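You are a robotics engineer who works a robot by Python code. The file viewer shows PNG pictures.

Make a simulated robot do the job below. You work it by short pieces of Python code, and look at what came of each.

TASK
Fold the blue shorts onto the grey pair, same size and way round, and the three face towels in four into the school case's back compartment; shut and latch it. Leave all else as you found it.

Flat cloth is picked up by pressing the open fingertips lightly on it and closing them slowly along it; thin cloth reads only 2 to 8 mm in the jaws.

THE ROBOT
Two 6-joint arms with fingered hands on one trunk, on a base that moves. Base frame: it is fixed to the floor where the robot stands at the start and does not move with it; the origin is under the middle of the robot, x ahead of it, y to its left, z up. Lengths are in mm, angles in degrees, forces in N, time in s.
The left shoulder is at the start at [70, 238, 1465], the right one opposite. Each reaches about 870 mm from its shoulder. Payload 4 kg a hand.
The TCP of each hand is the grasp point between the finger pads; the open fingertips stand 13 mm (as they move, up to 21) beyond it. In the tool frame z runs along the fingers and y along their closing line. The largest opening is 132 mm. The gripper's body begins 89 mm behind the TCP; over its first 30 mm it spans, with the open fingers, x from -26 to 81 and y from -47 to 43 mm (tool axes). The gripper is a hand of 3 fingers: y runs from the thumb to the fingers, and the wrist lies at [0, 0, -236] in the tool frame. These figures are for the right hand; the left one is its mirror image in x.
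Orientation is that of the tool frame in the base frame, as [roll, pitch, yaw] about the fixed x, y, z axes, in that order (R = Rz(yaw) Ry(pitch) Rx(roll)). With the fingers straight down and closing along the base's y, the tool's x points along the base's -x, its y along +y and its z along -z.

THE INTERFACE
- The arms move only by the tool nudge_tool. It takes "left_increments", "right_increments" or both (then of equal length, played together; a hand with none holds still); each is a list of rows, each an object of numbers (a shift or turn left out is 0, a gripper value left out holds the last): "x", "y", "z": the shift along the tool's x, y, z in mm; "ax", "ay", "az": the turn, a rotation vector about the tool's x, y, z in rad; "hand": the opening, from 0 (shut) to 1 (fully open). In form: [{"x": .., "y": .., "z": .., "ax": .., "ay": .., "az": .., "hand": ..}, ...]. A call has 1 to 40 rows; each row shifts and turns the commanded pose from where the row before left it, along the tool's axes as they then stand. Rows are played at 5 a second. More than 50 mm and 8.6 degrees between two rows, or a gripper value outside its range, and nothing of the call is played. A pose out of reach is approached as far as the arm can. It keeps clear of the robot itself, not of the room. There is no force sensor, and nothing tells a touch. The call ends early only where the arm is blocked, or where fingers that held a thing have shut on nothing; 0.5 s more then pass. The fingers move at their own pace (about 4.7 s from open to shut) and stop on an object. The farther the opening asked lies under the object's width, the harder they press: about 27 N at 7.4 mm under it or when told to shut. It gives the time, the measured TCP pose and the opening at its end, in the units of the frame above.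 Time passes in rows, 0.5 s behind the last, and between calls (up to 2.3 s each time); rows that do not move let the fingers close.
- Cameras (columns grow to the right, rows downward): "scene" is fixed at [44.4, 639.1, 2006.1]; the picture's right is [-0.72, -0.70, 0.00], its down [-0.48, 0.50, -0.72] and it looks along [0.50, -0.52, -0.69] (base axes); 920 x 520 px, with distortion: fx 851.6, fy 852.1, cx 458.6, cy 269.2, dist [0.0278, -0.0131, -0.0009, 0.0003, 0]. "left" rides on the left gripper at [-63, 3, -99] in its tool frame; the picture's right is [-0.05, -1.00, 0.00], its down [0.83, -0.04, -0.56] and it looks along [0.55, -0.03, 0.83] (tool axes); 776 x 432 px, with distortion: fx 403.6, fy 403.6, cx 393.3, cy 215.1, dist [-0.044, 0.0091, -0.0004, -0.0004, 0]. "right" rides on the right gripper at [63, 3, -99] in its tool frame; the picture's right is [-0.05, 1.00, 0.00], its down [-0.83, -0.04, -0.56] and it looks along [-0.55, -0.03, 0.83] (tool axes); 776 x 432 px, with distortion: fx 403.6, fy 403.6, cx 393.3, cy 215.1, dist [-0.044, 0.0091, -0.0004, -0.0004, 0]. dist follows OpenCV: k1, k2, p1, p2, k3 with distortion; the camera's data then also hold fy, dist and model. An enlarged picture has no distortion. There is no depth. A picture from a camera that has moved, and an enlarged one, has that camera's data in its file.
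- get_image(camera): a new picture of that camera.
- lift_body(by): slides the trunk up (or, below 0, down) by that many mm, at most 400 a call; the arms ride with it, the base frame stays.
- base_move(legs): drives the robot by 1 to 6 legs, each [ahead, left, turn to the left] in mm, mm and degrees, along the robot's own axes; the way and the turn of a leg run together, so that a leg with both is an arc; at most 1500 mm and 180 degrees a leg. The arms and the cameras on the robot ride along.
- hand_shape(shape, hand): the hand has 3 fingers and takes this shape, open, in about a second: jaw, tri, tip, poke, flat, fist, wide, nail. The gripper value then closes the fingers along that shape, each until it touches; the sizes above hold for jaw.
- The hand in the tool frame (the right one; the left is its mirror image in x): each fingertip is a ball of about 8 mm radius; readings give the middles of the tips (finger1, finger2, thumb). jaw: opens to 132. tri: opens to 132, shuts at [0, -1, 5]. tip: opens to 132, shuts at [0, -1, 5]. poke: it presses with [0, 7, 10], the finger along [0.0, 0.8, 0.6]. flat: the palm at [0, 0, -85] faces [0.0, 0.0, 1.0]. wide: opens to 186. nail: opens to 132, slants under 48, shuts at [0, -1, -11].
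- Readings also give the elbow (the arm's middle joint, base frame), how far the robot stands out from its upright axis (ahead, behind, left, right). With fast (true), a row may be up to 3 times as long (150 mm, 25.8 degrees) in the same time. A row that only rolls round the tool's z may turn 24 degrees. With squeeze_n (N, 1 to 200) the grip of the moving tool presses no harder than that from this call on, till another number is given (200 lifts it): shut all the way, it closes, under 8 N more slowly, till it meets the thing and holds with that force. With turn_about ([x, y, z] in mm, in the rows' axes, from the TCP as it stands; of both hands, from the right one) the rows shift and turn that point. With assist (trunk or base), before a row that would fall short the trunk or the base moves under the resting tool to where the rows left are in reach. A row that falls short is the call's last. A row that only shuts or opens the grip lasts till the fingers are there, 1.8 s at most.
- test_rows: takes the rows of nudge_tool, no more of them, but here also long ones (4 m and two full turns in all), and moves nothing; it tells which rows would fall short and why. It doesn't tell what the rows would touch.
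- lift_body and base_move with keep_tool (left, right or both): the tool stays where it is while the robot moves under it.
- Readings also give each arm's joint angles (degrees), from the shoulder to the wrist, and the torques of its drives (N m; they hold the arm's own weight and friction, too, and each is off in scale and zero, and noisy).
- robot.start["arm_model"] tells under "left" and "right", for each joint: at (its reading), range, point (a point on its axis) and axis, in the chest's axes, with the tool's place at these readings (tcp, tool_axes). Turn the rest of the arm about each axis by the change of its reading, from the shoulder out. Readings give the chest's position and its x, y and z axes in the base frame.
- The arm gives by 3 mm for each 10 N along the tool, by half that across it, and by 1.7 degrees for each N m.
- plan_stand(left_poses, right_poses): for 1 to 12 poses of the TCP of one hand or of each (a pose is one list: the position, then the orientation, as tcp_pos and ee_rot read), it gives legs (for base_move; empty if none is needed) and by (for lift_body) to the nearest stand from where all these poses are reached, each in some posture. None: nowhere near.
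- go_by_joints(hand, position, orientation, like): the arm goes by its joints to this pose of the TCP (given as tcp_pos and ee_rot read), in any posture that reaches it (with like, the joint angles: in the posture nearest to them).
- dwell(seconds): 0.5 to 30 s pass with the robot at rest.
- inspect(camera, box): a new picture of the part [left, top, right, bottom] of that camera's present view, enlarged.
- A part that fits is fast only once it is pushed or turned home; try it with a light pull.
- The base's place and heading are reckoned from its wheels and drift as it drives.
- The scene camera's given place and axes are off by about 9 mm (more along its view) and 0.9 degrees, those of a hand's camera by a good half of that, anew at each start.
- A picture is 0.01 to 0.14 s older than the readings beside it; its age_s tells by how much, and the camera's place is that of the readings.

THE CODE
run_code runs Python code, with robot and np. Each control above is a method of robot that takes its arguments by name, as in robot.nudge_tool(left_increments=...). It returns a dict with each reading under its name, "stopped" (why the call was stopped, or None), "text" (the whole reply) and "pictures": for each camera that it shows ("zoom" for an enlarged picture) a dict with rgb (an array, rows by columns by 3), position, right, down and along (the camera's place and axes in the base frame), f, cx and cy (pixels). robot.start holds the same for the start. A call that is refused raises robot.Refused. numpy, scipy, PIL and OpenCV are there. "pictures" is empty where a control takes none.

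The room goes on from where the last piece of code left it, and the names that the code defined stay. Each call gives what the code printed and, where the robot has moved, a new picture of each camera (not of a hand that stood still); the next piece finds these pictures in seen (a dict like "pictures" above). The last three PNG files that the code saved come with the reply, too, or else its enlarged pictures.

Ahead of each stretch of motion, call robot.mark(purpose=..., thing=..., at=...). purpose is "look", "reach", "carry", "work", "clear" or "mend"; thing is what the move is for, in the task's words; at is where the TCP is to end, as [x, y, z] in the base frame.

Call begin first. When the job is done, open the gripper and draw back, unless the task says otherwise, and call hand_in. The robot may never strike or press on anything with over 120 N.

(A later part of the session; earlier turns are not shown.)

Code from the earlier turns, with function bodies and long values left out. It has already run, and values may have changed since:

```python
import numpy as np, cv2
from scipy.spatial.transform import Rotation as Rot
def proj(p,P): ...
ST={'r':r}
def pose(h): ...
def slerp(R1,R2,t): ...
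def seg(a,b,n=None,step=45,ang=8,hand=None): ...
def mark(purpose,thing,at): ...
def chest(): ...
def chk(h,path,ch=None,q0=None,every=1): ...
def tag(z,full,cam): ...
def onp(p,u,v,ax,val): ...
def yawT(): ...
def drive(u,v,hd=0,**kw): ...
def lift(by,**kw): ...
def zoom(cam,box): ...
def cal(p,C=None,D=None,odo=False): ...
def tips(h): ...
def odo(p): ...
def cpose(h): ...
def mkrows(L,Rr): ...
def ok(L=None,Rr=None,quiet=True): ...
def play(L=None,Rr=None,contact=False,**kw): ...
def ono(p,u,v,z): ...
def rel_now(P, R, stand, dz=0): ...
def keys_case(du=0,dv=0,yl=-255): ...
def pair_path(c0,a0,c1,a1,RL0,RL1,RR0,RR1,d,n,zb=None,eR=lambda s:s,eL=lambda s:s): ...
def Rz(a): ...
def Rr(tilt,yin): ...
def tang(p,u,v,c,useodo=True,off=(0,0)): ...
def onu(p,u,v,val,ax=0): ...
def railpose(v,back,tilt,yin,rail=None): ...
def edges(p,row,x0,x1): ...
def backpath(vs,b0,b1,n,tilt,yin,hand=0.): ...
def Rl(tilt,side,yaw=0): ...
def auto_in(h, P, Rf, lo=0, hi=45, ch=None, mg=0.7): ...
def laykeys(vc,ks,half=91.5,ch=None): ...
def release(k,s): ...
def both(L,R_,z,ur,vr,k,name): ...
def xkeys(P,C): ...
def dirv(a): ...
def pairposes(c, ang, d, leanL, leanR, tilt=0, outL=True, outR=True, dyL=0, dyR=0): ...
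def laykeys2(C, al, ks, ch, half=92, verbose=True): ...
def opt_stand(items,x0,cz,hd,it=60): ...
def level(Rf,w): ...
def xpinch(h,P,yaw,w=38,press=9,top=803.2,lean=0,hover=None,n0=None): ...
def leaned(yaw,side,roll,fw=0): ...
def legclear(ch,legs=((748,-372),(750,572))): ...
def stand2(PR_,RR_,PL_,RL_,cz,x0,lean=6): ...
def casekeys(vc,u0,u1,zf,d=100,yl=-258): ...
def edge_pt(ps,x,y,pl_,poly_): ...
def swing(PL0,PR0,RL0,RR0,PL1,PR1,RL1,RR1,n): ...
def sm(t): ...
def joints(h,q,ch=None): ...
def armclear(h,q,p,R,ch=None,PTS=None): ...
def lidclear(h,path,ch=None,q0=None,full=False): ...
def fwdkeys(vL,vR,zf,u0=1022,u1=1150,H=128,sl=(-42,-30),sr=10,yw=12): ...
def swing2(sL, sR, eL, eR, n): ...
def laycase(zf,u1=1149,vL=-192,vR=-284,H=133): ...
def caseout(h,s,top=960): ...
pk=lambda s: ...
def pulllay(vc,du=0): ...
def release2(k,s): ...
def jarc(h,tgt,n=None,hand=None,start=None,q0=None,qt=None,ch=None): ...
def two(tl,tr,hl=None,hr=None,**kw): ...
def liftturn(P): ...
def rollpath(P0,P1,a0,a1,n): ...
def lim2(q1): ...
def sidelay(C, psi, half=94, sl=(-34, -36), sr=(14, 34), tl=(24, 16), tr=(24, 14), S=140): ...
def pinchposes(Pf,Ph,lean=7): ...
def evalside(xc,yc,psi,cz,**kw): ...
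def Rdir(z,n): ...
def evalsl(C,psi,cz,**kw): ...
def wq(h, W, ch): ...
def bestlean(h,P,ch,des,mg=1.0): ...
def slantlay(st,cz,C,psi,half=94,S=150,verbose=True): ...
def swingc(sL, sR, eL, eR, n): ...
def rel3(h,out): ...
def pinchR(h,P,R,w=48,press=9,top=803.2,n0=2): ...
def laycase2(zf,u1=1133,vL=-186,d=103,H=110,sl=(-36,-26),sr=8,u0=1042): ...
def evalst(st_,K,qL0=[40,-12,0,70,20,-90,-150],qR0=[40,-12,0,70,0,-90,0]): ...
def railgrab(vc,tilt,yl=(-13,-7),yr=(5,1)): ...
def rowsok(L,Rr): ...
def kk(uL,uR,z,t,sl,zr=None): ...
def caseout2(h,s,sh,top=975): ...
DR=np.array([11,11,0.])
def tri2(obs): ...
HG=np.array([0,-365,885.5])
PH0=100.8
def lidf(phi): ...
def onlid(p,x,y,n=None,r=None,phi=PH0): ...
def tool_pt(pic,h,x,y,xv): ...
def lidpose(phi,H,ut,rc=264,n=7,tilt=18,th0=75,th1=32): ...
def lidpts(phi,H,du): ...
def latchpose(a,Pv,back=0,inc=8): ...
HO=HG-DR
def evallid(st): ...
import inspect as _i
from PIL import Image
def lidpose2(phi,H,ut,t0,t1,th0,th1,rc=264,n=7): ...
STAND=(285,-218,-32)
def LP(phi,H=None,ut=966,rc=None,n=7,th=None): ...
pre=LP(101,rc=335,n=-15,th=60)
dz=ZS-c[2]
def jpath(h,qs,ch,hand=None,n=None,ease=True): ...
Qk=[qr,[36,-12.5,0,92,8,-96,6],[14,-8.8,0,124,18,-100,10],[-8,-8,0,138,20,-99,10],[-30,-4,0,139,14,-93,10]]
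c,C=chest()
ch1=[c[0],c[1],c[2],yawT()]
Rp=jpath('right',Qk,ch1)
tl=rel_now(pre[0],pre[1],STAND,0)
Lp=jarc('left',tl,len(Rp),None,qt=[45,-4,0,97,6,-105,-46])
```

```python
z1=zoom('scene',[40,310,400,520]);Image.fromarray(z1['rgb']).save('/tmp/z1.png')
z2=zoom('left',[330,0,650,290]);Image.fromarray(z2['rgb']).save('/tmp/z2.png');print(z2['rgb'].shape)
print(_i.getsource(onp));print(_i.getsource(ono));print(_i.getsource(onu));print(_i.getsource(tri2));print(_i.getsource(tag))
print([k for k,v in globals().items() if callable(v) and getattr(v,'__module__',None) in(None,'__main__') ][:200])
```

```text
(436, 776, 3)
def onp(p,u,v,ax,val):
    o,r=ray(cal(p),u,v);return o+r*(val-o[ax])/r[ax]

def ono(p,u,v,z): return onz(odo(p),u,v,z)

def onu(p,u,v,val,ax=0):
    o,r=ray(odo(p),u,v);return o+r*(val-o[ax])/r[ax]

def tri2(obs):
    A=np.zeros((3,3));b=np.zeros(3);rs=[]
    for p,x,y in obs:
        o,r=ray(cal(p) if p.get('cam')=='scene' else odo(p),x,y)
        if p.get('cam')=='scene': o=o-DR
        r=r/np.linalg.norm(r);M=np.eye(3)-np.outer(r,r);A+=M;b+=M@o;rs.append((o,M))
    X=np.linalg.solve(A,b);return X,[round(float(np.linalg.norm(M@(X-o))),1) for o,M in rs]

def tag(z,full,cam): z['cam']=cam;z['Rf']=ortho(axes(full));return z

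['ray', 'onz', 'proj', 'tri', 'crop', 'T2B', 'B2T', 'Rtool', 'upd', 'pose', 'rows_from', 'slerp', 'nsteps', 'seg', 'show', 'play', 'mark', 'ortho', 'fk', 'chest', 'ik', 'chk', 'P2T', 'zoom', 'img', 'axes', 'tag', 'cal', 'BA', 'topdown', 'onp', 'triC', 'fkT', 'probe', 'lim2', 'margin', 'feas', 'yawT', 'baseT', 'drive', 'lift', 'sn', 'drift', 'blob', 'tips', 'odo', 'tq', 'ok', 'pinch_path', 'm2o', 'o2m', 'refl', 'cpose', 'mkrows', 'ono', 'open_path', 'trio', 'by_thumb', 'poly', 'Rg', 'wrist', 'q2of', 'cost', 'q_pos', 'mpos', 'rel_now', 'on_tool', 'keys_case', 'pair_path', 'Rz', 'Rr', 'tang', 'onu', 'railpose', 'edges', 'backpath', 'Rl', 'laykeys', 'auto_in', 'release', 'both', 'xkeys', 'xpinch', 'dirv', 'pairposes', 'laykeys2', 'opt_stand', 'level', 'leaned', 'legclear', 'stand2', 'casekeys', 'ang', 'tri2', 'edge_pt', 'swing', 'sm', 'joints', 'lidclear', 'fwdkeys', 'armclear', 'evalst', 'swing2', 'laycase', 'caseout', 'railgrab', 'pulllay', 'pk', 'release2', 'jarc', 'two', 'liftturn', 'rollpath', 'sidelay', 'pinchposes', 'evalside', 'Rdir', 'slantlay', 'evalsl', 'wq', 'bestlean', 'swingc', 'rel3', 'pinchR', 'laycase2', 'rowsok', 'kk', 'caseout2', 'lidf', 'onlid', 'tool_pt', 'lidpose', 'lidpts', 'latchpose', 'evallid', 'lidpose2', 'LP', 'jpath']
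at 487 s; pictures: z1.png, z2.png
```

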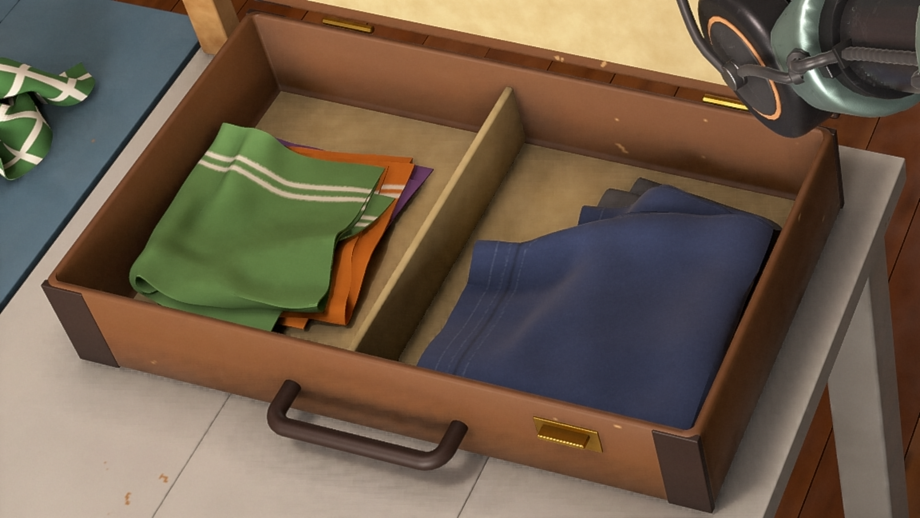

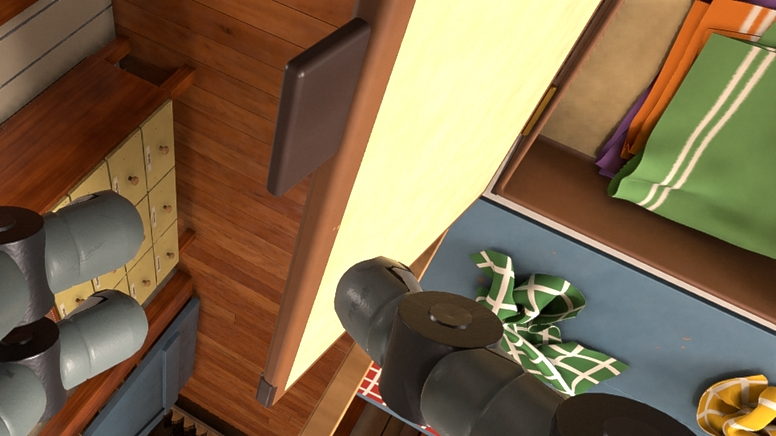

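```python
er,en=lidf(PH0)
def LPt(u,r,n,H=HO,du=-11,phi=PH0):
    er,en=lidf(phi);return H+[u+du,0,0]+er*r+en*n
zo=odo(z2)
pts={'tab near top in':(956,292,4),'tab far top in':(998,292,4),'tab near top out':(956,292,10),'tab far top out':(998,292,10),'tab near base':(956,263,4),'tab far base':(998,263,4),'lid far corner in':(1207,261,2),'lid far corner out':(1207,261,13),'hinge far':(1207,0,0)}
for k,v in pts.items(): print(k,LPt(*v),proj(zo,LPt(*v)))
print(ono(z2,297,66,1171.6),ono(z2,278,196,1171.6),ono(z2,286,64,1170.5),ono(z2,267,192,1170.5))
print(ono(z2,271,407,1141.5),ono(z2,256,400,1139.5),ono(z2,492,194,887))
im=Image.fromarray(z2['rgb']).crop((230,0,430,220)).resize((800,880),Image.LANCZOS);im.save('/tmp/c.png')
```

```text
tab near top in [ 934.  -434.6 1171.6] [[317.8  66.6]]
tab far top in [ 976.  -434.6 1171.6] [[293.2 198. ]]
tab near top out [ 934.  -440.5 1170.5] [[297.   54.1]]
tab far top out [ 976.  -440.5 1170.5] [[277.2 186.8]]
tab near base [ 934.  -429.2 1143.1] [[392.4  13.9]]
tab far base [ 976.  -429.2 1143.1] [[354.5 147.3]]
lid far corner in [1185.  -426.9 1141.5] [[283.8 411.7]]
lid far corner out [1185.  -437.7 1139.4] [[270.2 400.1]]
hinge far [1185.  -376.   885.5] [[500.1 188.4]]
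[ 936.  -439.6 1171.6] [ 978.1 -439.3 1171.6] [ 937.5 -442.9 1170.5] [ 979.9 -443.5 1170.5]
[1188.9 -435.4 1141.5] [1196.3 -446.7 1139.5] [1192.  -379.1  887. ]
at 487 s; pictures: c.png
```

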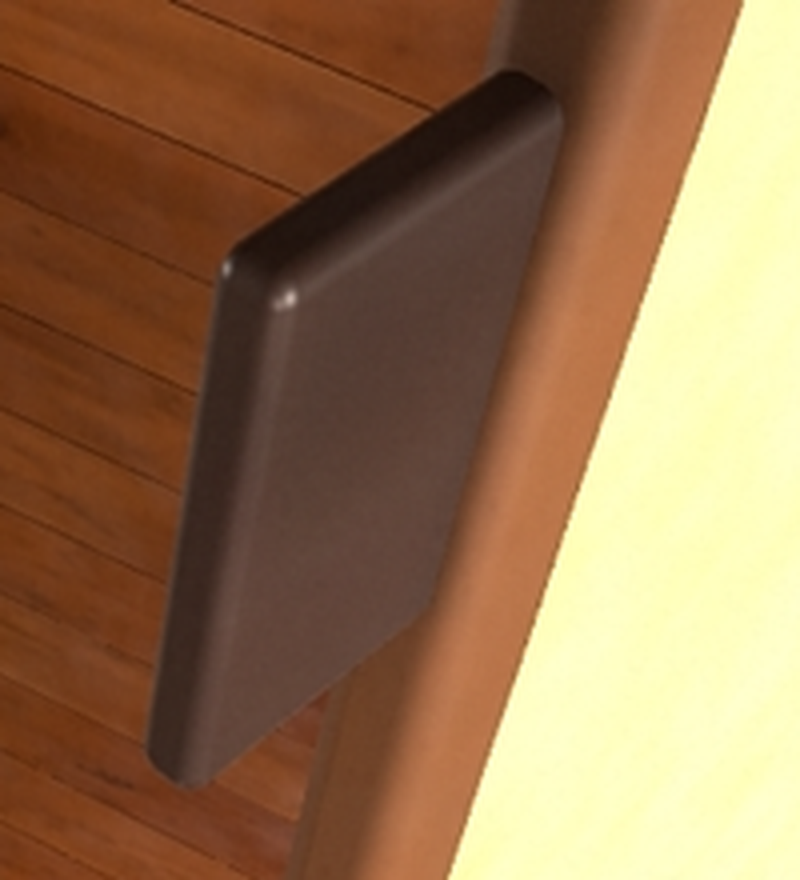

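```python
z3=zoom('scene',[170,140,330,230]);Image.fromarray(z3['rgb']).save('/tmp/z3.png')
print(tips('left'))
for t_ in tips('left'): print(proj(cal(z3),np.array(t_)+DR))
for k,v in pts.items(): print(k,proj(cal(z3),LPt(*v,H=HG,du=0)))
```

```text
[[ 945.7 -451.7 1227.1]
 [ 966.5 -447.1 1235.9]
 [ 955.2 -398.8 1204.3]]
[[452.9  91.9]]
[[369.3  63.4]]
[[350.6 268.4]]
tab near top in [[463.1 291.2]]
tab far top in [[324.5 267.9]]
tab near top out [[472.8 281.8]]
tab far top out [[334.6 258.6]]
tab near base [[472.1 383.2]]
tab far base [[335.  359.6]]
lid far corner in [[-327.5  255.5]]
lid far corner out [[-305.6  239.2]]
hinge far [[-188.9  990.6]]
at 487 s; pictures: z3.png
```

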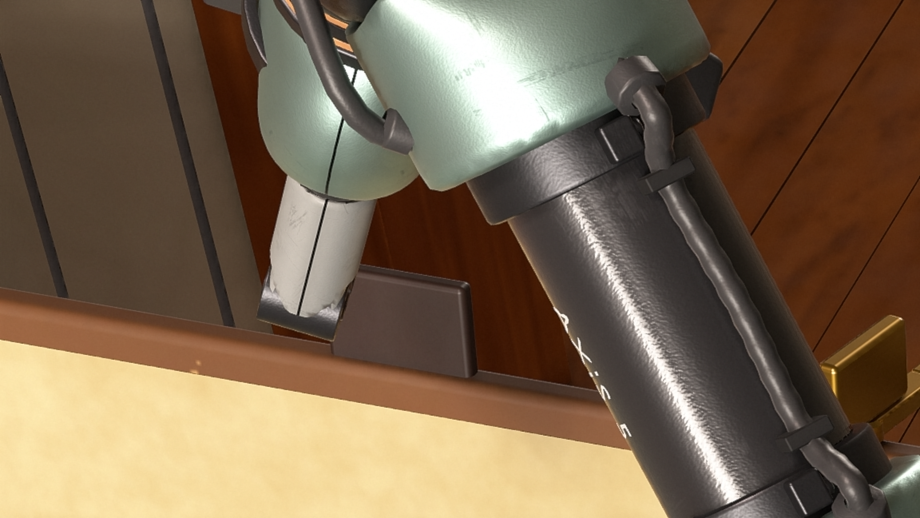

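```python
DR=np.array([20.,15.,0]);HO=HG-DR
z2o=dict(z2)
p1=LP(101,ut=977,rc=303,th=64)
L=seg(cpose('left'),p1,3)
assert rowsok(L,None) and ok(L,None)
mark('reach','lid of the school case',LP(101,ut=977)[0])
r=play(L,None)
z4=zoom('left',[270,40,590,330]);Image.fromarray(z4['rgb']).save('/tmp/z4.png')
for k,v in pts.items(): print(k,LPt(*v,H=HO,du=0),proj(odo(z4),LPt(*v,H=HO,du=0)))
```

```text
t 488.3 stopped None base [354.9, -43.6, -2.1] T [ 286.8 -217.6 1379.8]
left [ 954.3 -443.  1185.1] z [0.42, -0.4, -0.81] y [0.0, -0.9, 0.44] w 39.2 q [43.8, -8.3, 0.0, 92.4, -1.7, -101.0, -49.2]
right [ 462.3 -518.4  947.2] z [0.39, 0.1, -0.92] y [0.7, -0.68, 0.23] w 38.1 q [-30.3, -4.2, 0.0, 139.5, 13.9, -92.9, 9.9]
tab near top in [ 936.  -438.6 1171.6] [[391.9 144.9]]
tab far top in [ 978.  -438.6 1171.6] [[367.9 261.3]]
tab near top out [ 936.  -444.5 1170.5] [[366.3 128.9]]
tab far top out [ 978.  -444.5 1170.5] [[348.8 247.8]]
tab near base [ 936.  -433.2 1143.1] [[473.7  65.6]]
tab far base [ 978.  -433.2 1143.1] [[433.1 190.8]]
lid far corner in [1187.  -430.9 1141.5] [[364.4 417.6]]
lid far corner out [1187.  -441.7 1139.4] [[349.2 405.4]]
hinge far [1187.  -380.   885.5] [[575.3 155.8]]
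at 488 s; pictures: scene, left, z4.png
```

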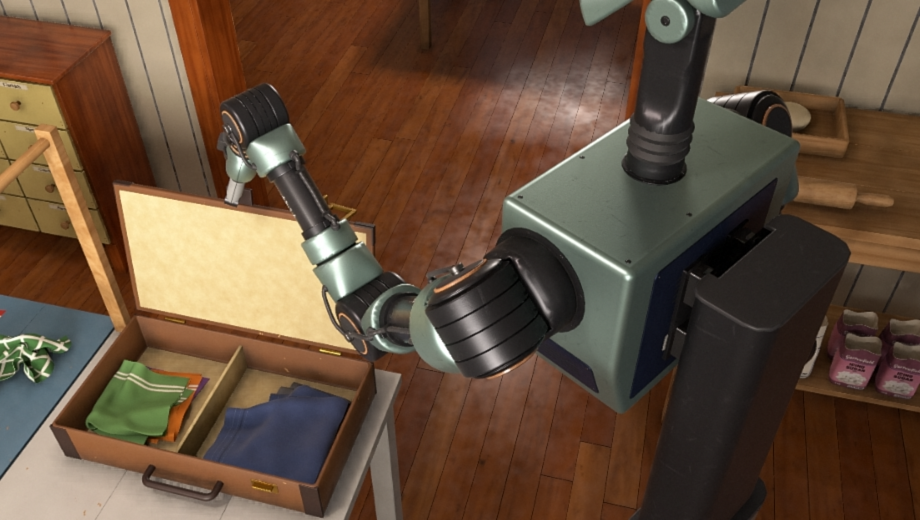

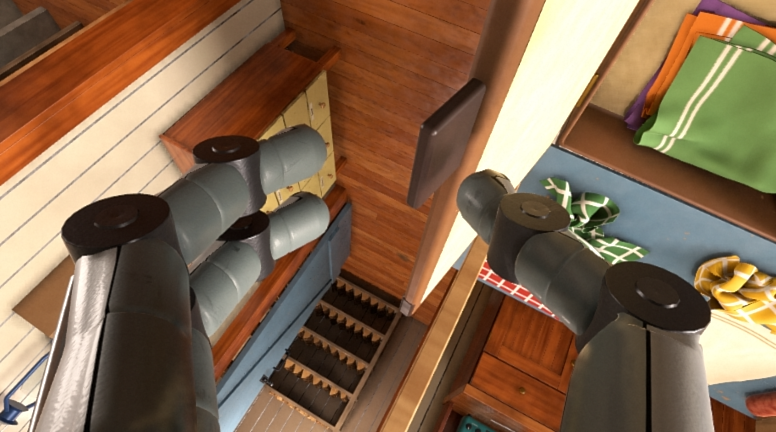

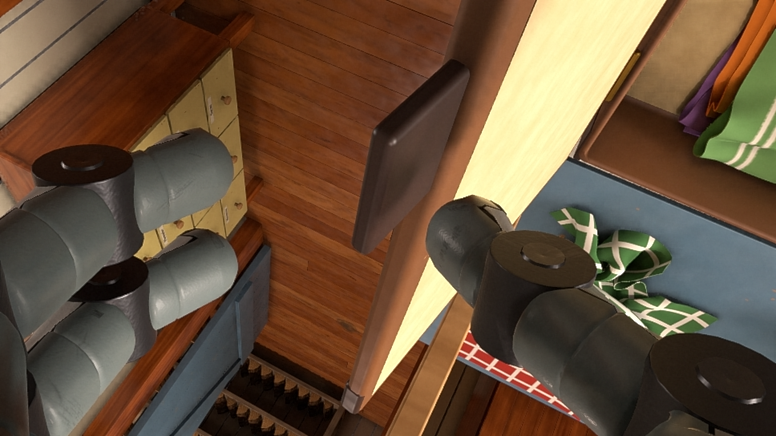

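```python
L=[LP(101,ut=977,rc=283,th=64.5),LP(101,ut=977,rc=266),LP(100,ut=977)]+[LP(f,ut=977) for f in(98,95,91,86.5,81.5,76,70.5,65,60,56,53.5)]
assert rowsok(L,None) and ok(L,None)
mark('work','lid of the school case',L[-1][0])
r=play(L,None)
z5=zoom('left',[230,40,590,330]);Image.fromarray(z5['rgb']).save('/tmp/z5.png')
for k,v in pts.items(): print(k,proj(odo(z5),LPt(*v,H=HO,du=0,phi=53.5)))
```

```text
t 492.2 stopped None base [354.8, -43.6, -2.1] T [ 287.3 -215.3 1379.8]
left [ 956.3 -226.5 1103.2] z [0.4, -0.6, -0.69] y [0.0, -0.75, 0.66] w 39.8 q [6.1, 50.1, 0.0, 111.7, 59.5, -63.5, -31.8]
right [ 463.3 -517.1  947.3] z [0.39, 0.09, -0.92] y [0.7, -0.68, 0.23] w 38.1 q [-30.1, -4.2, 0.0, 139.4, 13.9, -93.0, 10.0]
tab near top in [[365.2 305.6]]
tab far top in [[352.9 399.8]]
tab near top out [[326.  300.6]]
tab far top out [[324.8 396.1]]
tab near base [[383.4 162.9]]
tab far base [[367.9 282.5]]
lid far corner in [[346.4 477.7]]
lid far corner out [[326. 475.]]
hinge far [[392.5 128.7]]
at 492 s; pictures: scene, left, z5.png
```

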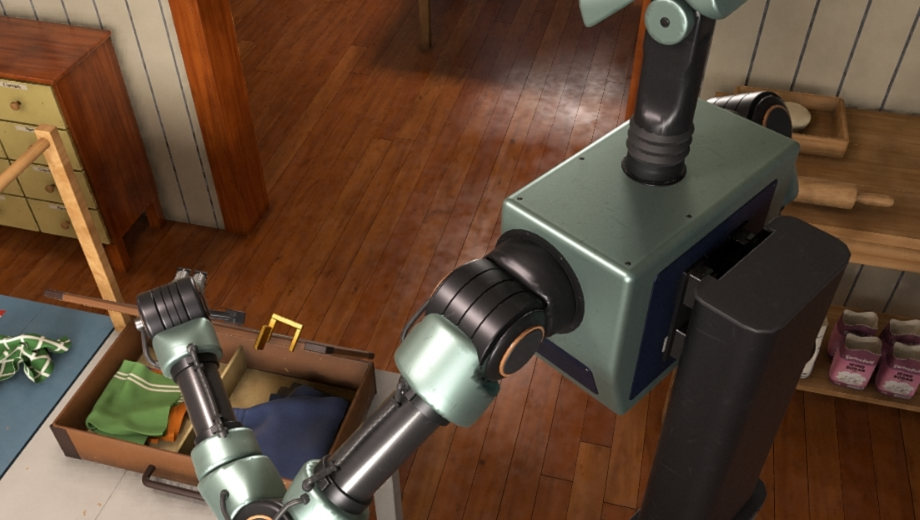

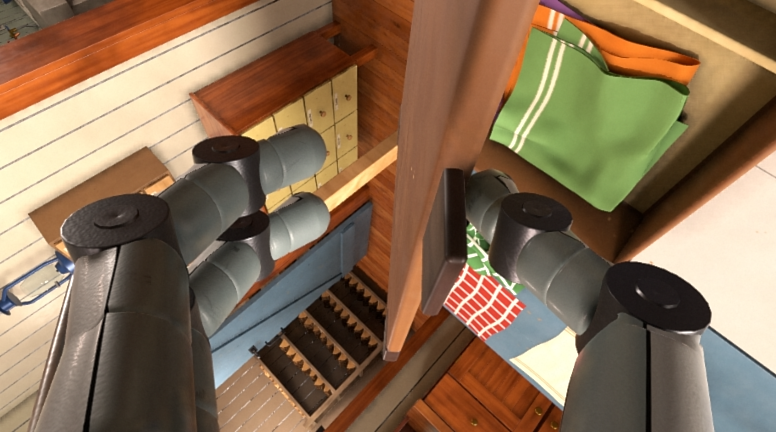

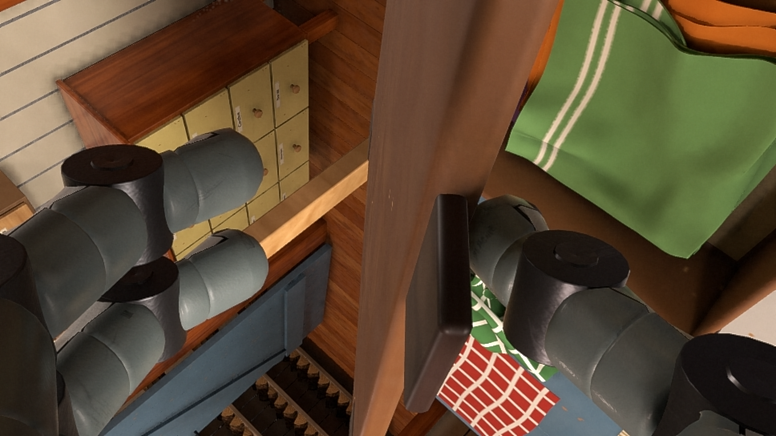

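```python
ph=[50,45,39,33,27,21,15.5,11,7.5,4.8,2.8,1.4,0.3,-0.5,-1.1]
L=[LP(f,ut=977,n=7+14*min(1,(i+1)/8)) for i,f in enumerate(ph)]
for s in L[-5:]: print(s[0],s[0]+s[1]@[0,-29,4.7])
assert rowsok(L,None) and ok(L,None)
mark('work','lid of the school case',L[-1][0])
r=play(L,None)
z6=zoom('left',[200,0,620,330]);Image.fromarray(z6['rgb']).save('/tmp/z6.png')
z7=zoom('scene',[40,310,400,520]);Image.fromarray(z7['rgb']).save('/tmp/z7.png')
```

```text
[ 955.3 -113.9  921.5] [ 957.1 -102.7  894.4]
[ 955.3 -113.1  915.1] [ 957.1 -102.1  887.9]
[ 955.3 -112.5  910. ] [ 957.1 -101.7  882.7]
[ 955.3 -112.2  906.3] [ 957.1 -101.5  878.9]
[ 955.3 -112.   903.5] [ 957.1 -101.4  876.1]
t 495.8 stopped None base [354.8, -43.6, -2.1] T [ 286.9 -215.4 1379.8]
left [ 956.1 -114.2  903. ] z [0.38, -0.81, -0.46] y [-0.0, -0.49, 0.87] w 38.9 q [-7.9, 44.1, 0.0, 70.0, 121.0, -43.7, -106.1]
right [ 462.9 -517.4  947.3] z [0.39, 0.09, -0.92] y [0.7, -0.68, 0.23] w 38.1 q [-30.1, -4.1, 0.0, 139.4, 13.9, -92.9, 10.0]
at 496 s; pictures: scene, left, z6.png, z7.png
```

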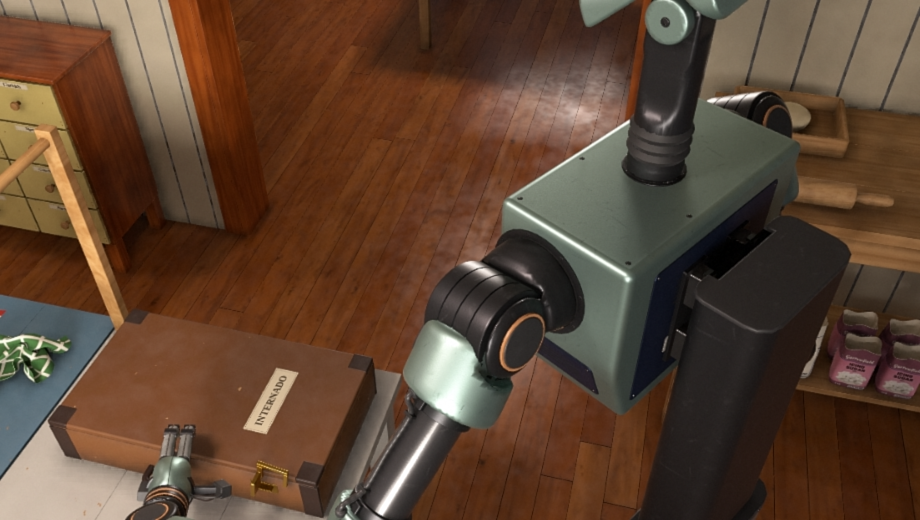

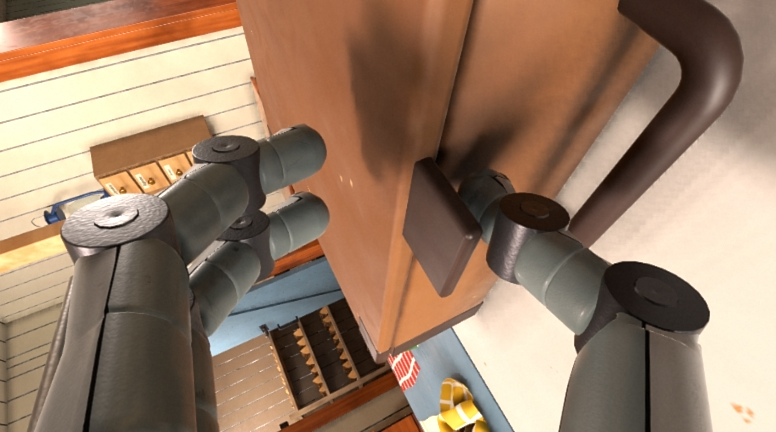

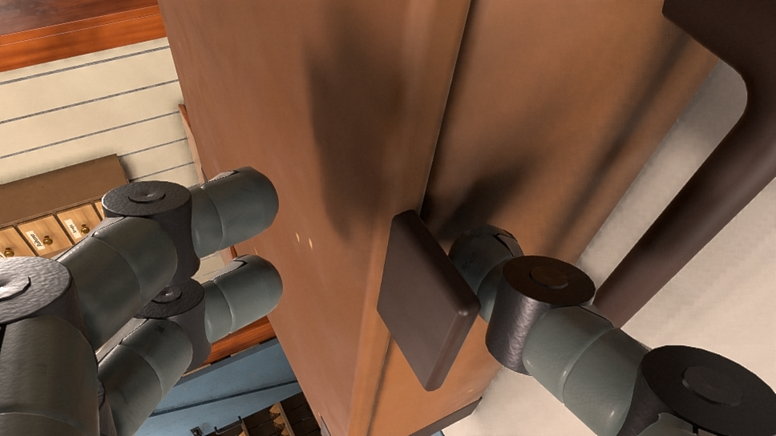

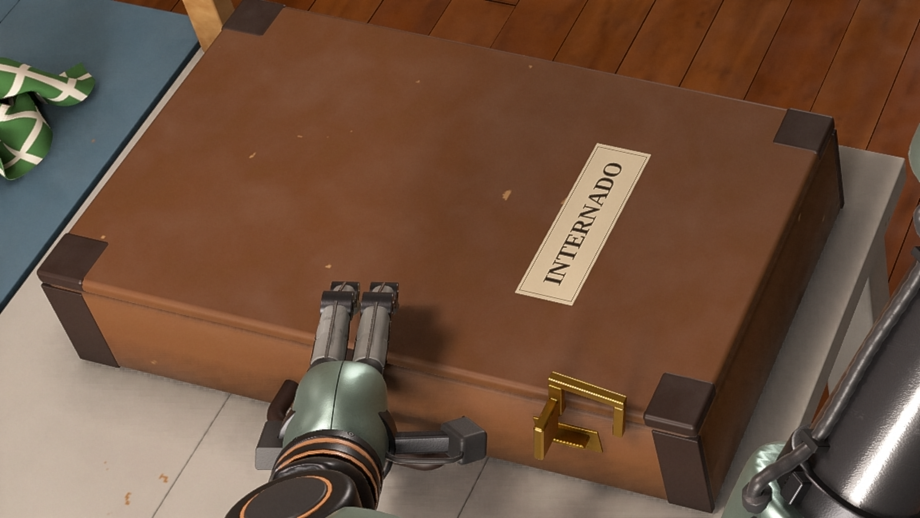

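```python
z8=zoom('scene',[225,445,345,513]);Image.fromarray(z8['rgb']).save('/tmp/z8.png')
for k,P in {'pivot':(839,-102,893.5),'wing top out':(839,-72,904.5),'wing bottom out':(839,-72,882.5),'lug':(842,-100,858)}.items(): print(k,proj(cal(z8),np.array(P,float)))
for k,v in pts.items(): print(k,proj(odo(z6),LPt(*v,H=HO,du=0,phi=0)))
```

```text
pivot [[287.1 214.7]]
wing top out [[214.4 310. ]]
wing bottom out [[233.  371.7]]
lug [[297.3 318.1]]
tab near top in [[504.5 281.1]]
tab far top in [[458.3 375.1]]
tab near top out [[477.9 292.9]]
tab far top out [[438.2 385. ]]
tab near base [[423.5 178.7]]
tab far base [[401.1 288.3]]
lid far corner in [[363.9 472.8]]
lid far corner out [[347.9 481.3]]
hinge far [[223.9 189.4]]
at 496 s; pictures: z8.png
```

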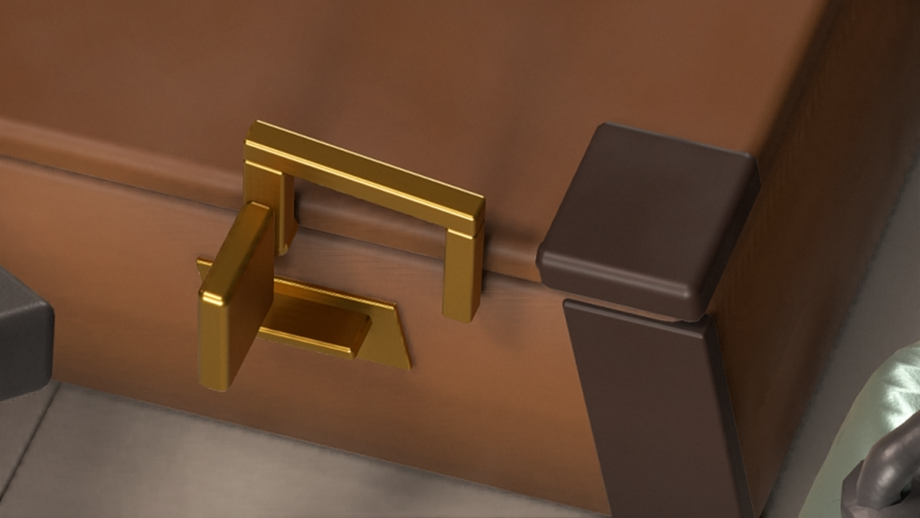

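```python
print(ono(z6,479,307,889.5),ono(z6,437,388,889.5),ono(z6,462,316,895.5),ono(z6,425,390,895.5),ono(z6,392,218,895.5))
for nm,(x,y) in dict(top=(211,295),bot=(215,389)).items(): print(nm,onp(z8,x,y,1,-72))
Pv=np.array([839-15,-82-15,893.5])
c0=cpose('left');pl0=latchpose(8,Pv,50)
k1=(c0[0]+[-4,32,2],c0[1])
L=[(c0[0]+[0,13,0],c0[1],None),k1+(None,)]
n=9
for i in range(1,n+1):
    s=sm(i/n);p=k1[0]+(pl0[0]-k1[0])*s+np.array([0,14,8])*np.sin(np.pi*s)
    L.append((p,slerp(k1[1],pl0[1],i/n),None))
print(rowsok(L,None),ok(L,None));chk('left',L)
for s in L: print(s[0],[np.round(s[0]+s[1]@np.array(t)) for t in ST['r']['left_fingertips']],np.round(s[0]+s[1]@[-63,3,-99]))
```

```text
[949.3 -90.8 889.5] [995.8 -92.4 889.5] [946.3 -89.3 895.5] [988.4 -91.3 895.5] [ 946.5 -117.8  895.5]
top [838.7 -72.  910. ]
bot [844.4 -72.  874.2]
left_increments 2 too long
False True
0 [ 956.1 -101.2  903. ] [  -7.8   44.9   68.2  122.9  -44.9 -107.8] err 0.0
1 [952.1 -82.2 905. ] [ -10.1   47.2   67.9  127.6  -45.4 -110.5] err 0.0
2 [942.7 -76.2 906.5] [  -9.6   48.1   65.8  128.1  -50.5 -101.7] err 0.0
3 [929.6 -68.1 908.5] [ -9.9  49.   63.9 129.9 -55.6 -94. ] err 0.0
4 [913.8 -59.4 910.2] [-10.6  49.8  62.  132.3 -60.7 -87. ] err 0.0
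5 [896.5 -51.7 911.1] [-11.2  49.9  59.9 134.6 -65.8 -80.3] err 0.0
6 [878.6 -46.2 910.5] [-11.6  49.4  57.5 136.3 -70.7 -73.7] err 0.0
7 [861.2 -43.4 908.6] [-11.4  48.2  54.7 137.5 -75.6 -67.1] err 0.0
8 [845.4 -42.6 905.9] [-10.5  46.5  51.3 138.1 -80.5 -60.4] err 0.0
9 [832.3 -42.7 903.1] [ -9.   44.6  47.1 138.4 -85.4 -53.7] err 0.0
10 [822.9 -43.  901. ] [ -6.5  42.5  41.8 138.4 -90.4 -47. ] err 0.0
[ 956.1 -101.2  903. ] [array([ 948., -124.,  923.]), array([ 969., -115.,  927.]), array([958., -90., 876.])] [861. -43. 939.]
[952.1 -82.2 905. ] [array([ 944., -105.,  925.]), array([965., -96., 929.]), array([954., -71., 878.])] [857. -24. 941.]
[942.7 -76.2 906.5] [array([938., -98., 929.]), array([960., -88., 929.]), array([940., -66., 879.])] [853. -17. 954.]
[929.6 -68.1 908.5] [array([929., -88., 932.]), array([950., -78., 928.]), array([922., -60., 881.])] [847.  -7. 966.]
[913.8 -59.4 910.2] [array([918., -78., 935.]), array([938., -68., 927.]), array([902., -53., 884.])] [840.   4. 976.]
[896.5 -51.7 911.1] [array([905., -68., 936.]), array([923., -58., 924.]), array([881., -48., 887.])] [833.  15. 984.]
[878.6 -46.2 910.5] [array([891., -61., 935.]), array([907., -52., 920.]), array([859., -44., 889.])] [826.  24. 988.]
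[861.2 -43.4 908.6] [array([878., -56., 932.]), array([891., -48., 914.]), array([838., -43., 890.])] [820.  31. 989.]
[845.4 -42.6 905.9] [array([866., -54., 927.]), array([875., -46., 906.]), array([820., -44., 892.])] [815.  37. 987.]
[832.3 -42.7 903.1] [array([856., -52., 921.]), array([862., -46., 899.]), array([805., -45., 893.])] [814.  42. 983.]
[822.9 -43.  901. ] [array([849., -51., 915.]), array([852., -46., 892.]), array([794., -46., 896.])] [815.  46. 977.]
at 496 s; pictures: scene
```

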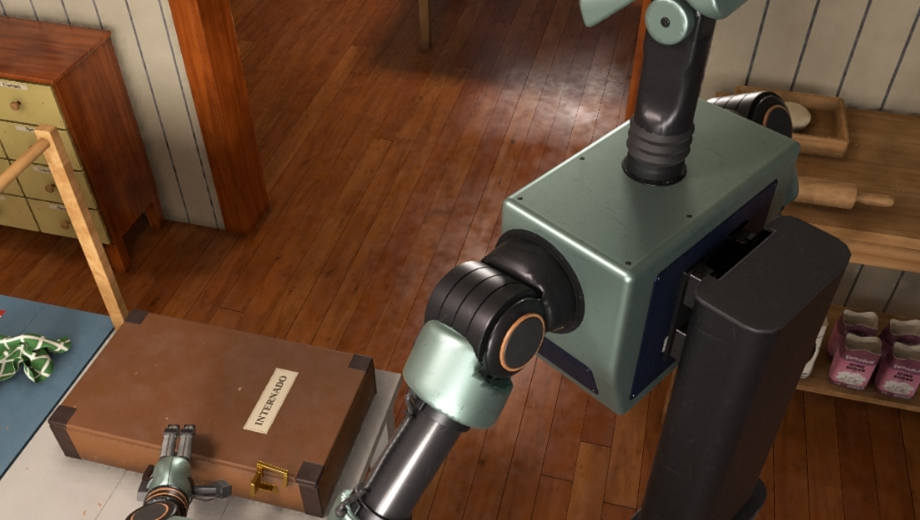

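```python
Pv=np.array([830,-98,892.5]);pl0=latchpose(9,Pv,45)
L=[(c0[0]+[0,13,0],c0[1],None),k1+(None,)]
n=10
for i in range(1,n+1):
    s=sm(i/n);p=k1[0]+(pl0[0]-k1[0])*s+np.array([0,14,8])*np.sin(np.pi*s)
    L.append((p,slerp(k1[1],pl0[1],i/n),None))
assert rowsok(L,None) and ok(L,None)
mark('reach','latch of the school case',pl0[0])
r=play(L,None)
z9=zoom('left',[250,0,550,260]);Image.fromarray(z9['rgb']).save('/tmp/z9.png')
```

```text
left_increments 2 too long
Traceback (most recent call last):
  File "code242", line 8, in <module>
    assert rowsok(L,None) and ok(L,None)
           ^^^^^^^^^^^^^^^^^^^^^^^^^^^^^
AssertionError
at 496 s; pictures: none, as the robot has not moved
```

```python
A=np.degrees(Rot.from_matrix(k1[1].T@pl0[1]).magnitude());n=int(np.ceil(A/8.3));print(A,n)
L=[(c0[0]+[0,13,0],c0[1],None),k1+(None,)]
for i in range(1,n+1):
    s=sm(i/n);p=k1[0]+(pl0[0]-k1[0])*s+np.array([0,14,8])*np.sin(np.pi*s)
    L.append((p,slerp(k1[1],pl0[1],i/n),None))
assert rowsok(L,None) and ok(L,None)
mark('reach','latch of the school case',pl0[0])
r=play(L,None)
z9=zoom('left',[250,0,550,260]);Image.fromarray(z9['rgb']).save('/tmp/z9.png')
```

```text
89.64400185925726 11
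t 498.8 stopped None base [354.9, -43.6, -2.1] T [ 286.9 -215.5 1379.8]
left [828.8 -48.4 899.1] z [0.02, -0.99, -0.13] y [0.99, 0.0, 0.15] w 38.9 q [-4.9, 41.9, 0.0, 40.3, 137.5, -91.0, -47.9]
right [ 463.  -517.3  947.4] z [0.39, 0.09, -0.92] y [0.7, -0.68, 0.23] w 38.1 q [-30.1, -4.2, 0.0, 139.4, 13.9, -93.0, 10.0]
at 499 s; pictures: scene, left, z9.png
```

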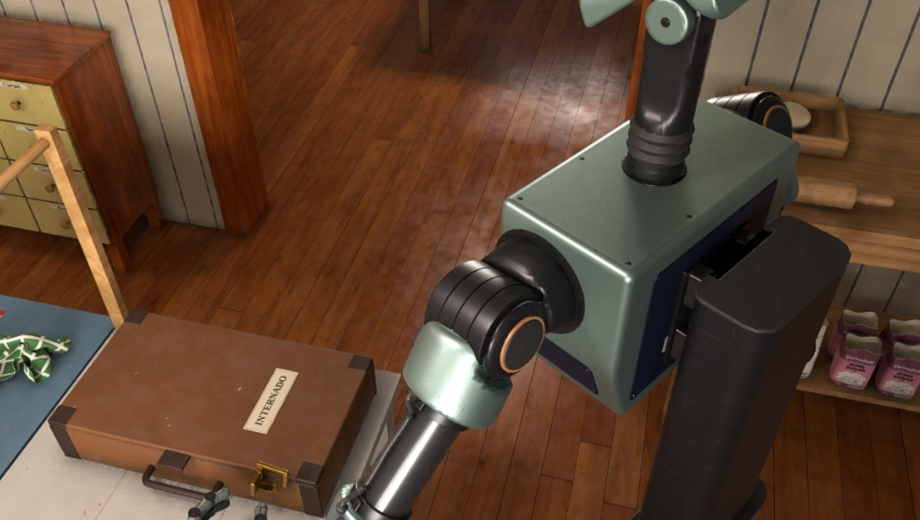

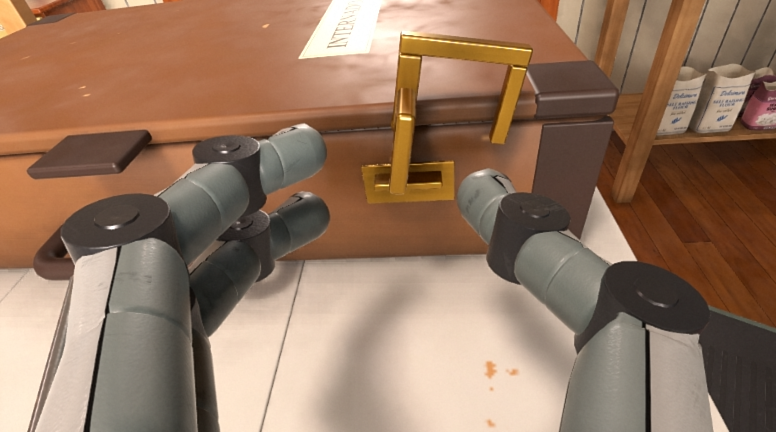

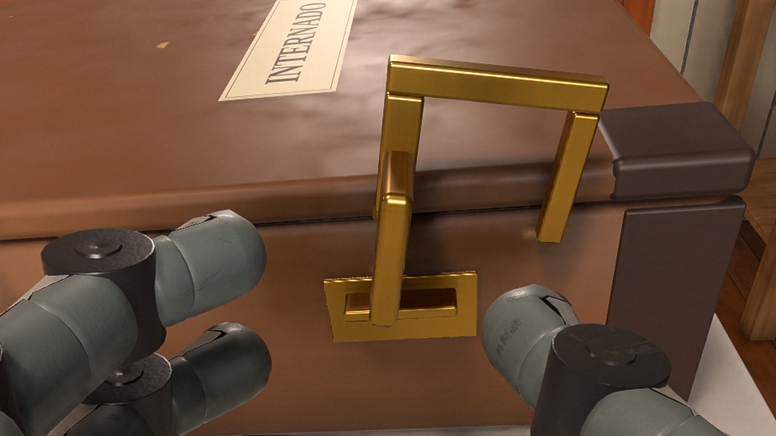

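```python
print('seam',ono(z9,480,209,887.3),ono(z9,330,219,887.3),ono(z9,30,239,887.3))
print('foot',ono(z9,420,429,799.7),ono(z9,520,425,799.7))
vw=ono(z9,480,209,887.3)[1]
for dv in (31,33,35):
    a=onu(z9,396,198,vw+dv,1);b=onu(z9,383,325,vw+dv,1);print(dv,a,b,(a+b)/2,np.linalg.norm(a-b),np.degrees(np.arctan2(b[0]-a[0],a[2]-b[2])))
a=onu(z9,396,198,vw+33,1);print('top inner',ono(z9,399,151,a[2]))
for nm,(x,y) in dict(barL=(389,62),barR=(608,84),barLb=(387,92),retTip=(548,243),retL=(571,113),retR=(597,116),armL=(387,96),armR=(423,98)).items(): print(nm,onu(z9,x,y,vw+10,1))
for nm,(x,y,d) in dict(lugTL=(345,313,12),lugTR=(457,308,12),lugBL=(346,321,12),lugBR=(457,316,12),lugTinL=(347,293,2),plTL=(323,279,2),plBR=(477,336,2)).items(): print(nm,onu(z9,x,y,vw+d,1))
z10=zoom('scene',[180,445,312,520]);Image.fromarray(z10['rgb']).save('/tmp/z10.png')
print(tips('left'))
for t_ in tips('left'): print(proj(cal(z10),np.array(t_)+[11,16,0]))
Image.fromarray(zoom('left',[350,70,470,215])['rgb']).save('/tmp/z11.png')
```

```text
seam [ 803.4 -113.9  887.3] [ 843.5 -114.4  887.3] [ 928.3 -115.5  887.3]
foot [ 823.3 -116.6  799.7] [ 788.1 -116.2  799.7]
31 [824.3 -82.9 908.8] [829.9 -82.9 874.9] [827.1 -82.9 891.8] 34.35216144852792 9.40533880313527
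33 [824.2 -80.9 909.8] [829.7 -80.9 876.5] [827.  -80.9 893.1] 33.81447835024107 9.405338803135491
35 [824.2 -78.9 910.9] [829.6 -78.9 878. ] [826.9 -78.9 894.5] 33.27679525195431 9.405338803135495
top inner [ 823.4 -103.4  909.8]
barL [ 824.2 -103.9  929.6]
barR [ 777.2 -103.9  921. ]
barLb [ 825.1 -103.9  923.4]
retTip [ 786.9 -103.9  881.7]
retL [ 784.5 -103.9  915.3]
retR [ 778.6 -103.9  914.1]
armL [ 825.2 -103.9  922.5]
armR [ 817.3 -103.9  921.4]
lugTL [ 841.5 -101.9  864.8]
lugTR [ 810.5 -101.9  864.1]
lugBL [ 841.6 -101.9  862. ]
lugBR [ 810.6 -101.9  861.3]
lugTinL [ 841.5 -111.9  864.4]
plTL [ 847.7 -111.9  869.8]
plBR [ 803.9 -111.9  845.3]
[[855.1 -56.2 913.9]
 [857.8 -51.6 890.8]
 [800.3 -51.8 893.6]]
[[316.8 355.6]]
[[316.3 429.8]]
[[561.8 482.7]]
at 499 s; pictures: z10.png, z11.png
```

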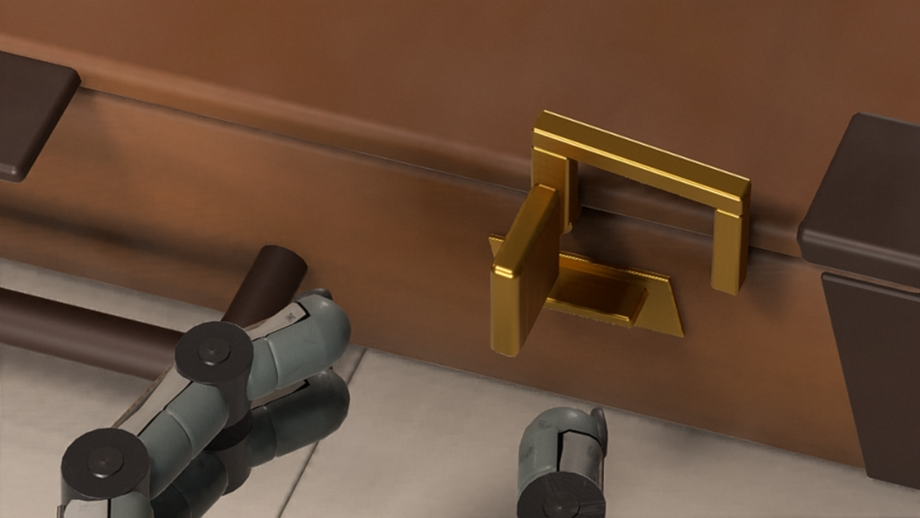

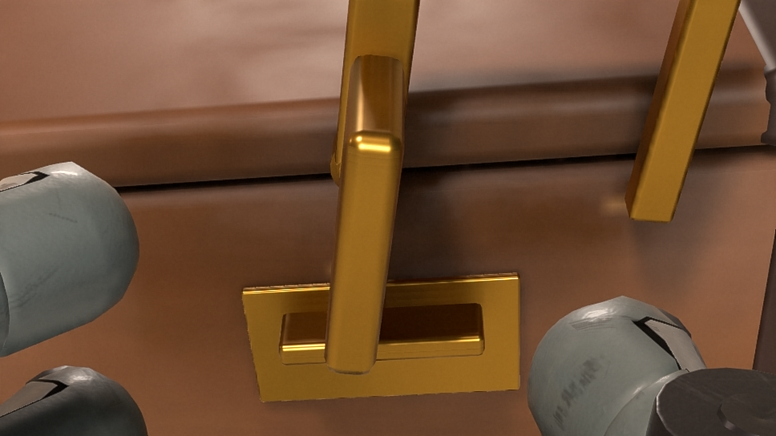

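```python
Pv=np.array([827.,-91.,892.8])
L=[latchpose(9.4,Pv,b)+(h/132,) for b,h in((28,22),(13,22),(4,18),(0,14))]
L+=[latchpose(9.4,Pv,0)+(14/132,),latchpose(9.4,Pv,0)+(0.,)]
assert rowsok(L,None) and ok(L,None)
mark('reach','latch of the school case',L[-1][0])
r=play(L,None,contact=True,squeeze_n=15)
print(ST['r']['left_fingertips'])
z12=zoom('left',[270,90,530,290]);Image.fromarray(z12['rgb']).save('/tmp/z12.png')
z13=zoom('scene',[205,445,337,520]);Image.fromarray(z13['rgb']).save('/tmp/z13.png')
```

```text
t 501.6 stopped None base [354.8, -43.6, -2.1] T [ 286.6 -215.6 1379.8]
left [826.7 -86.3 893. ] z [0.02, -0.99, -0.14] y [0.99, -0.0, 0.17] w 3.9 q [-6.4, 39.5, 0.0, 47.1, 136.4, -85.0, -46.7]
right [ 462.8 -517.4  947.4] z [0.39, 0.09, -0.92] y [0.7, -0.68, 0.23] w 38.1 q [-30.1, -4.1, 0.0, 139.4, 13.9, -93.0, 10.0]
[[-11.5, 8.9, 4.8], [11.9, 8.8, 5.1], [-0.2, -9.7, 4.1]]
at 502 s; pictures: scene, left, z12.png, z13.png
```

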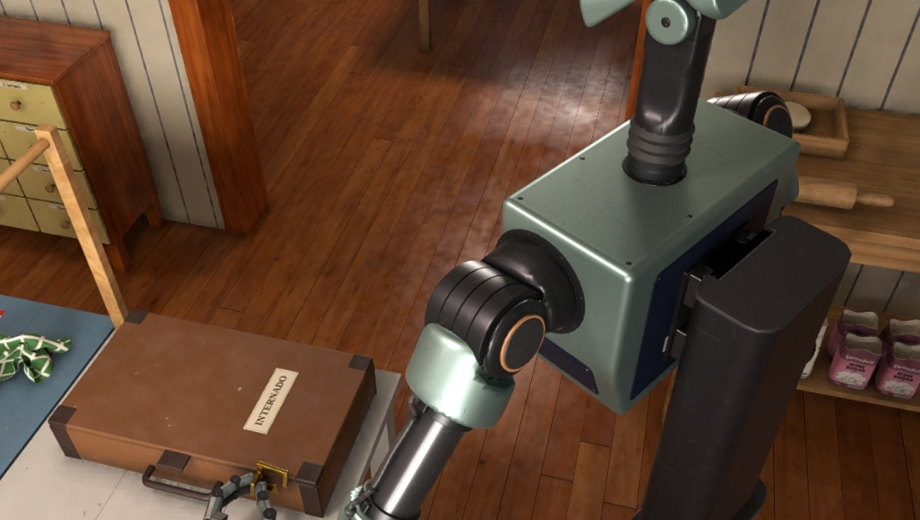

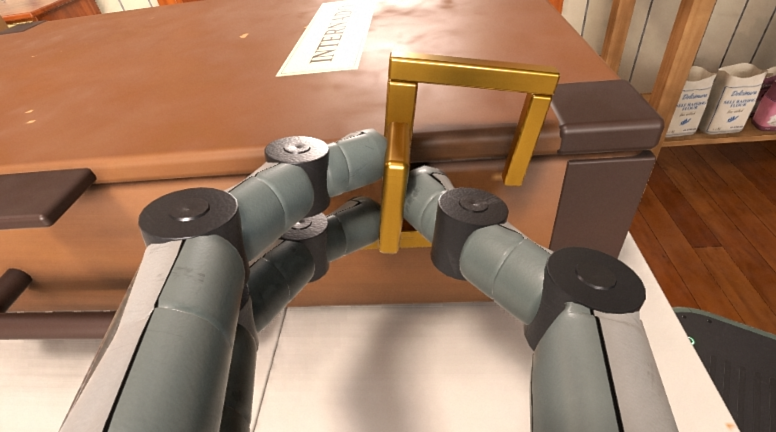

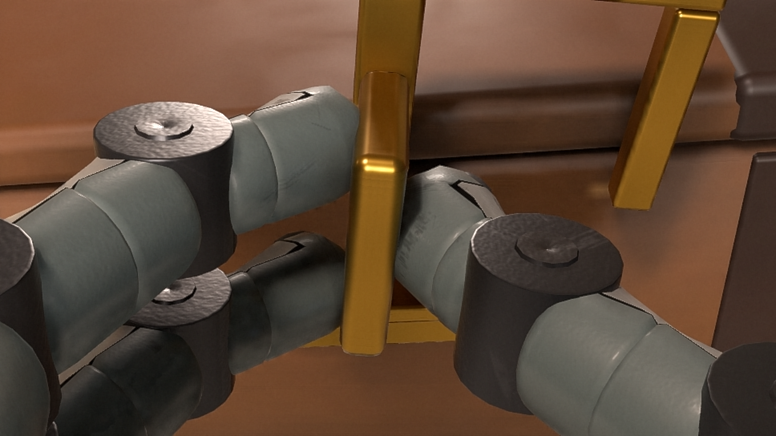

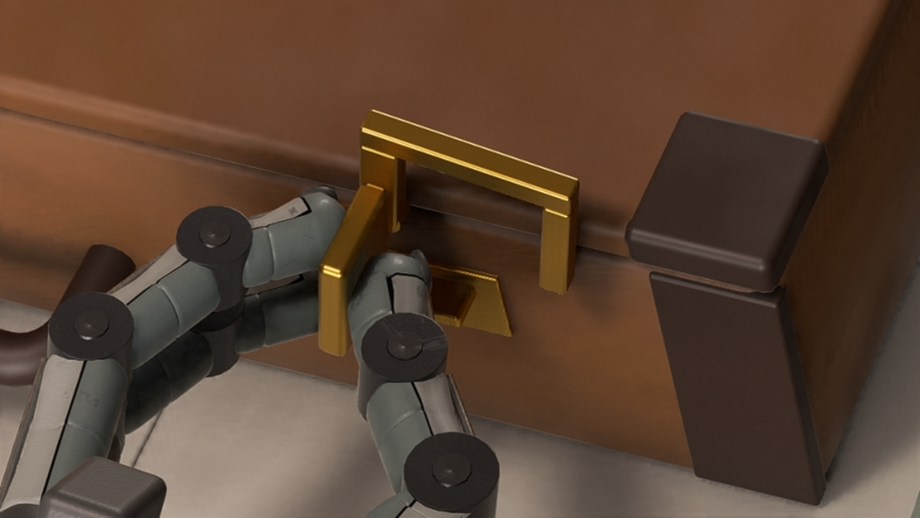

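```python
L=[latchpose(a,Pv,0) for a in(13,19,26,34,42,50,58,66,73,79,84,87.5,90)]
assert rowsok(L,None) and ok(L,None)
mark('work','latch of the school case',L[-1][0])
r=play(L,None,contact=True)
print(ST['r']['left_fingertips'],[ (k,v) for k,v in ST['r'].items() if k.startswith('left') and 'torq' in k])
p,R=pose('left');print('roll',np.degrees(np.arctan2(R[2,1],R[0,1])))
z14=zoom('left',[250,20,600,290]);Image.fromarray(z14['rgb']).save('/tmp/z14.png')
z15=zoom('scene',[205,445,337,520]);Image.fromarray(z15['rgb']).save('/tmp/z15.png')
```

```text
t 504.7 stopped None base [354.8, -43.6, -2.1] T [ 286.  -215.6 1379.8]
left [825.9 -86.2 892.2] z [0.13, -0.99, -0.0] y [-0.0, -0.0, 1.0] w 3.6 q [-5.0, 35.9, 0.0, 40.2, 143.6, -88.2, -132.5]
right [ 462.4 -517.4  947.4] z [0.39, 0.09, -0.92] y [0.7, -0.68, 0.23] w 38.1 q [-30.1, -4.1, 0.0, 139.4, 13.9, -93.0, 10.0]
[[-11.5, 8.9, 4.8], [11.9, 8.8, 5.1], [-0.2, -9.7, 4.1]] [('left_joint torques', [4.35, 16.29, 0.14, 1.28, 0.88, -0.35, 0.01])]
roll 90.18523642026682
at 505 s; pictures: scene, left, z14.png, z15.png
```

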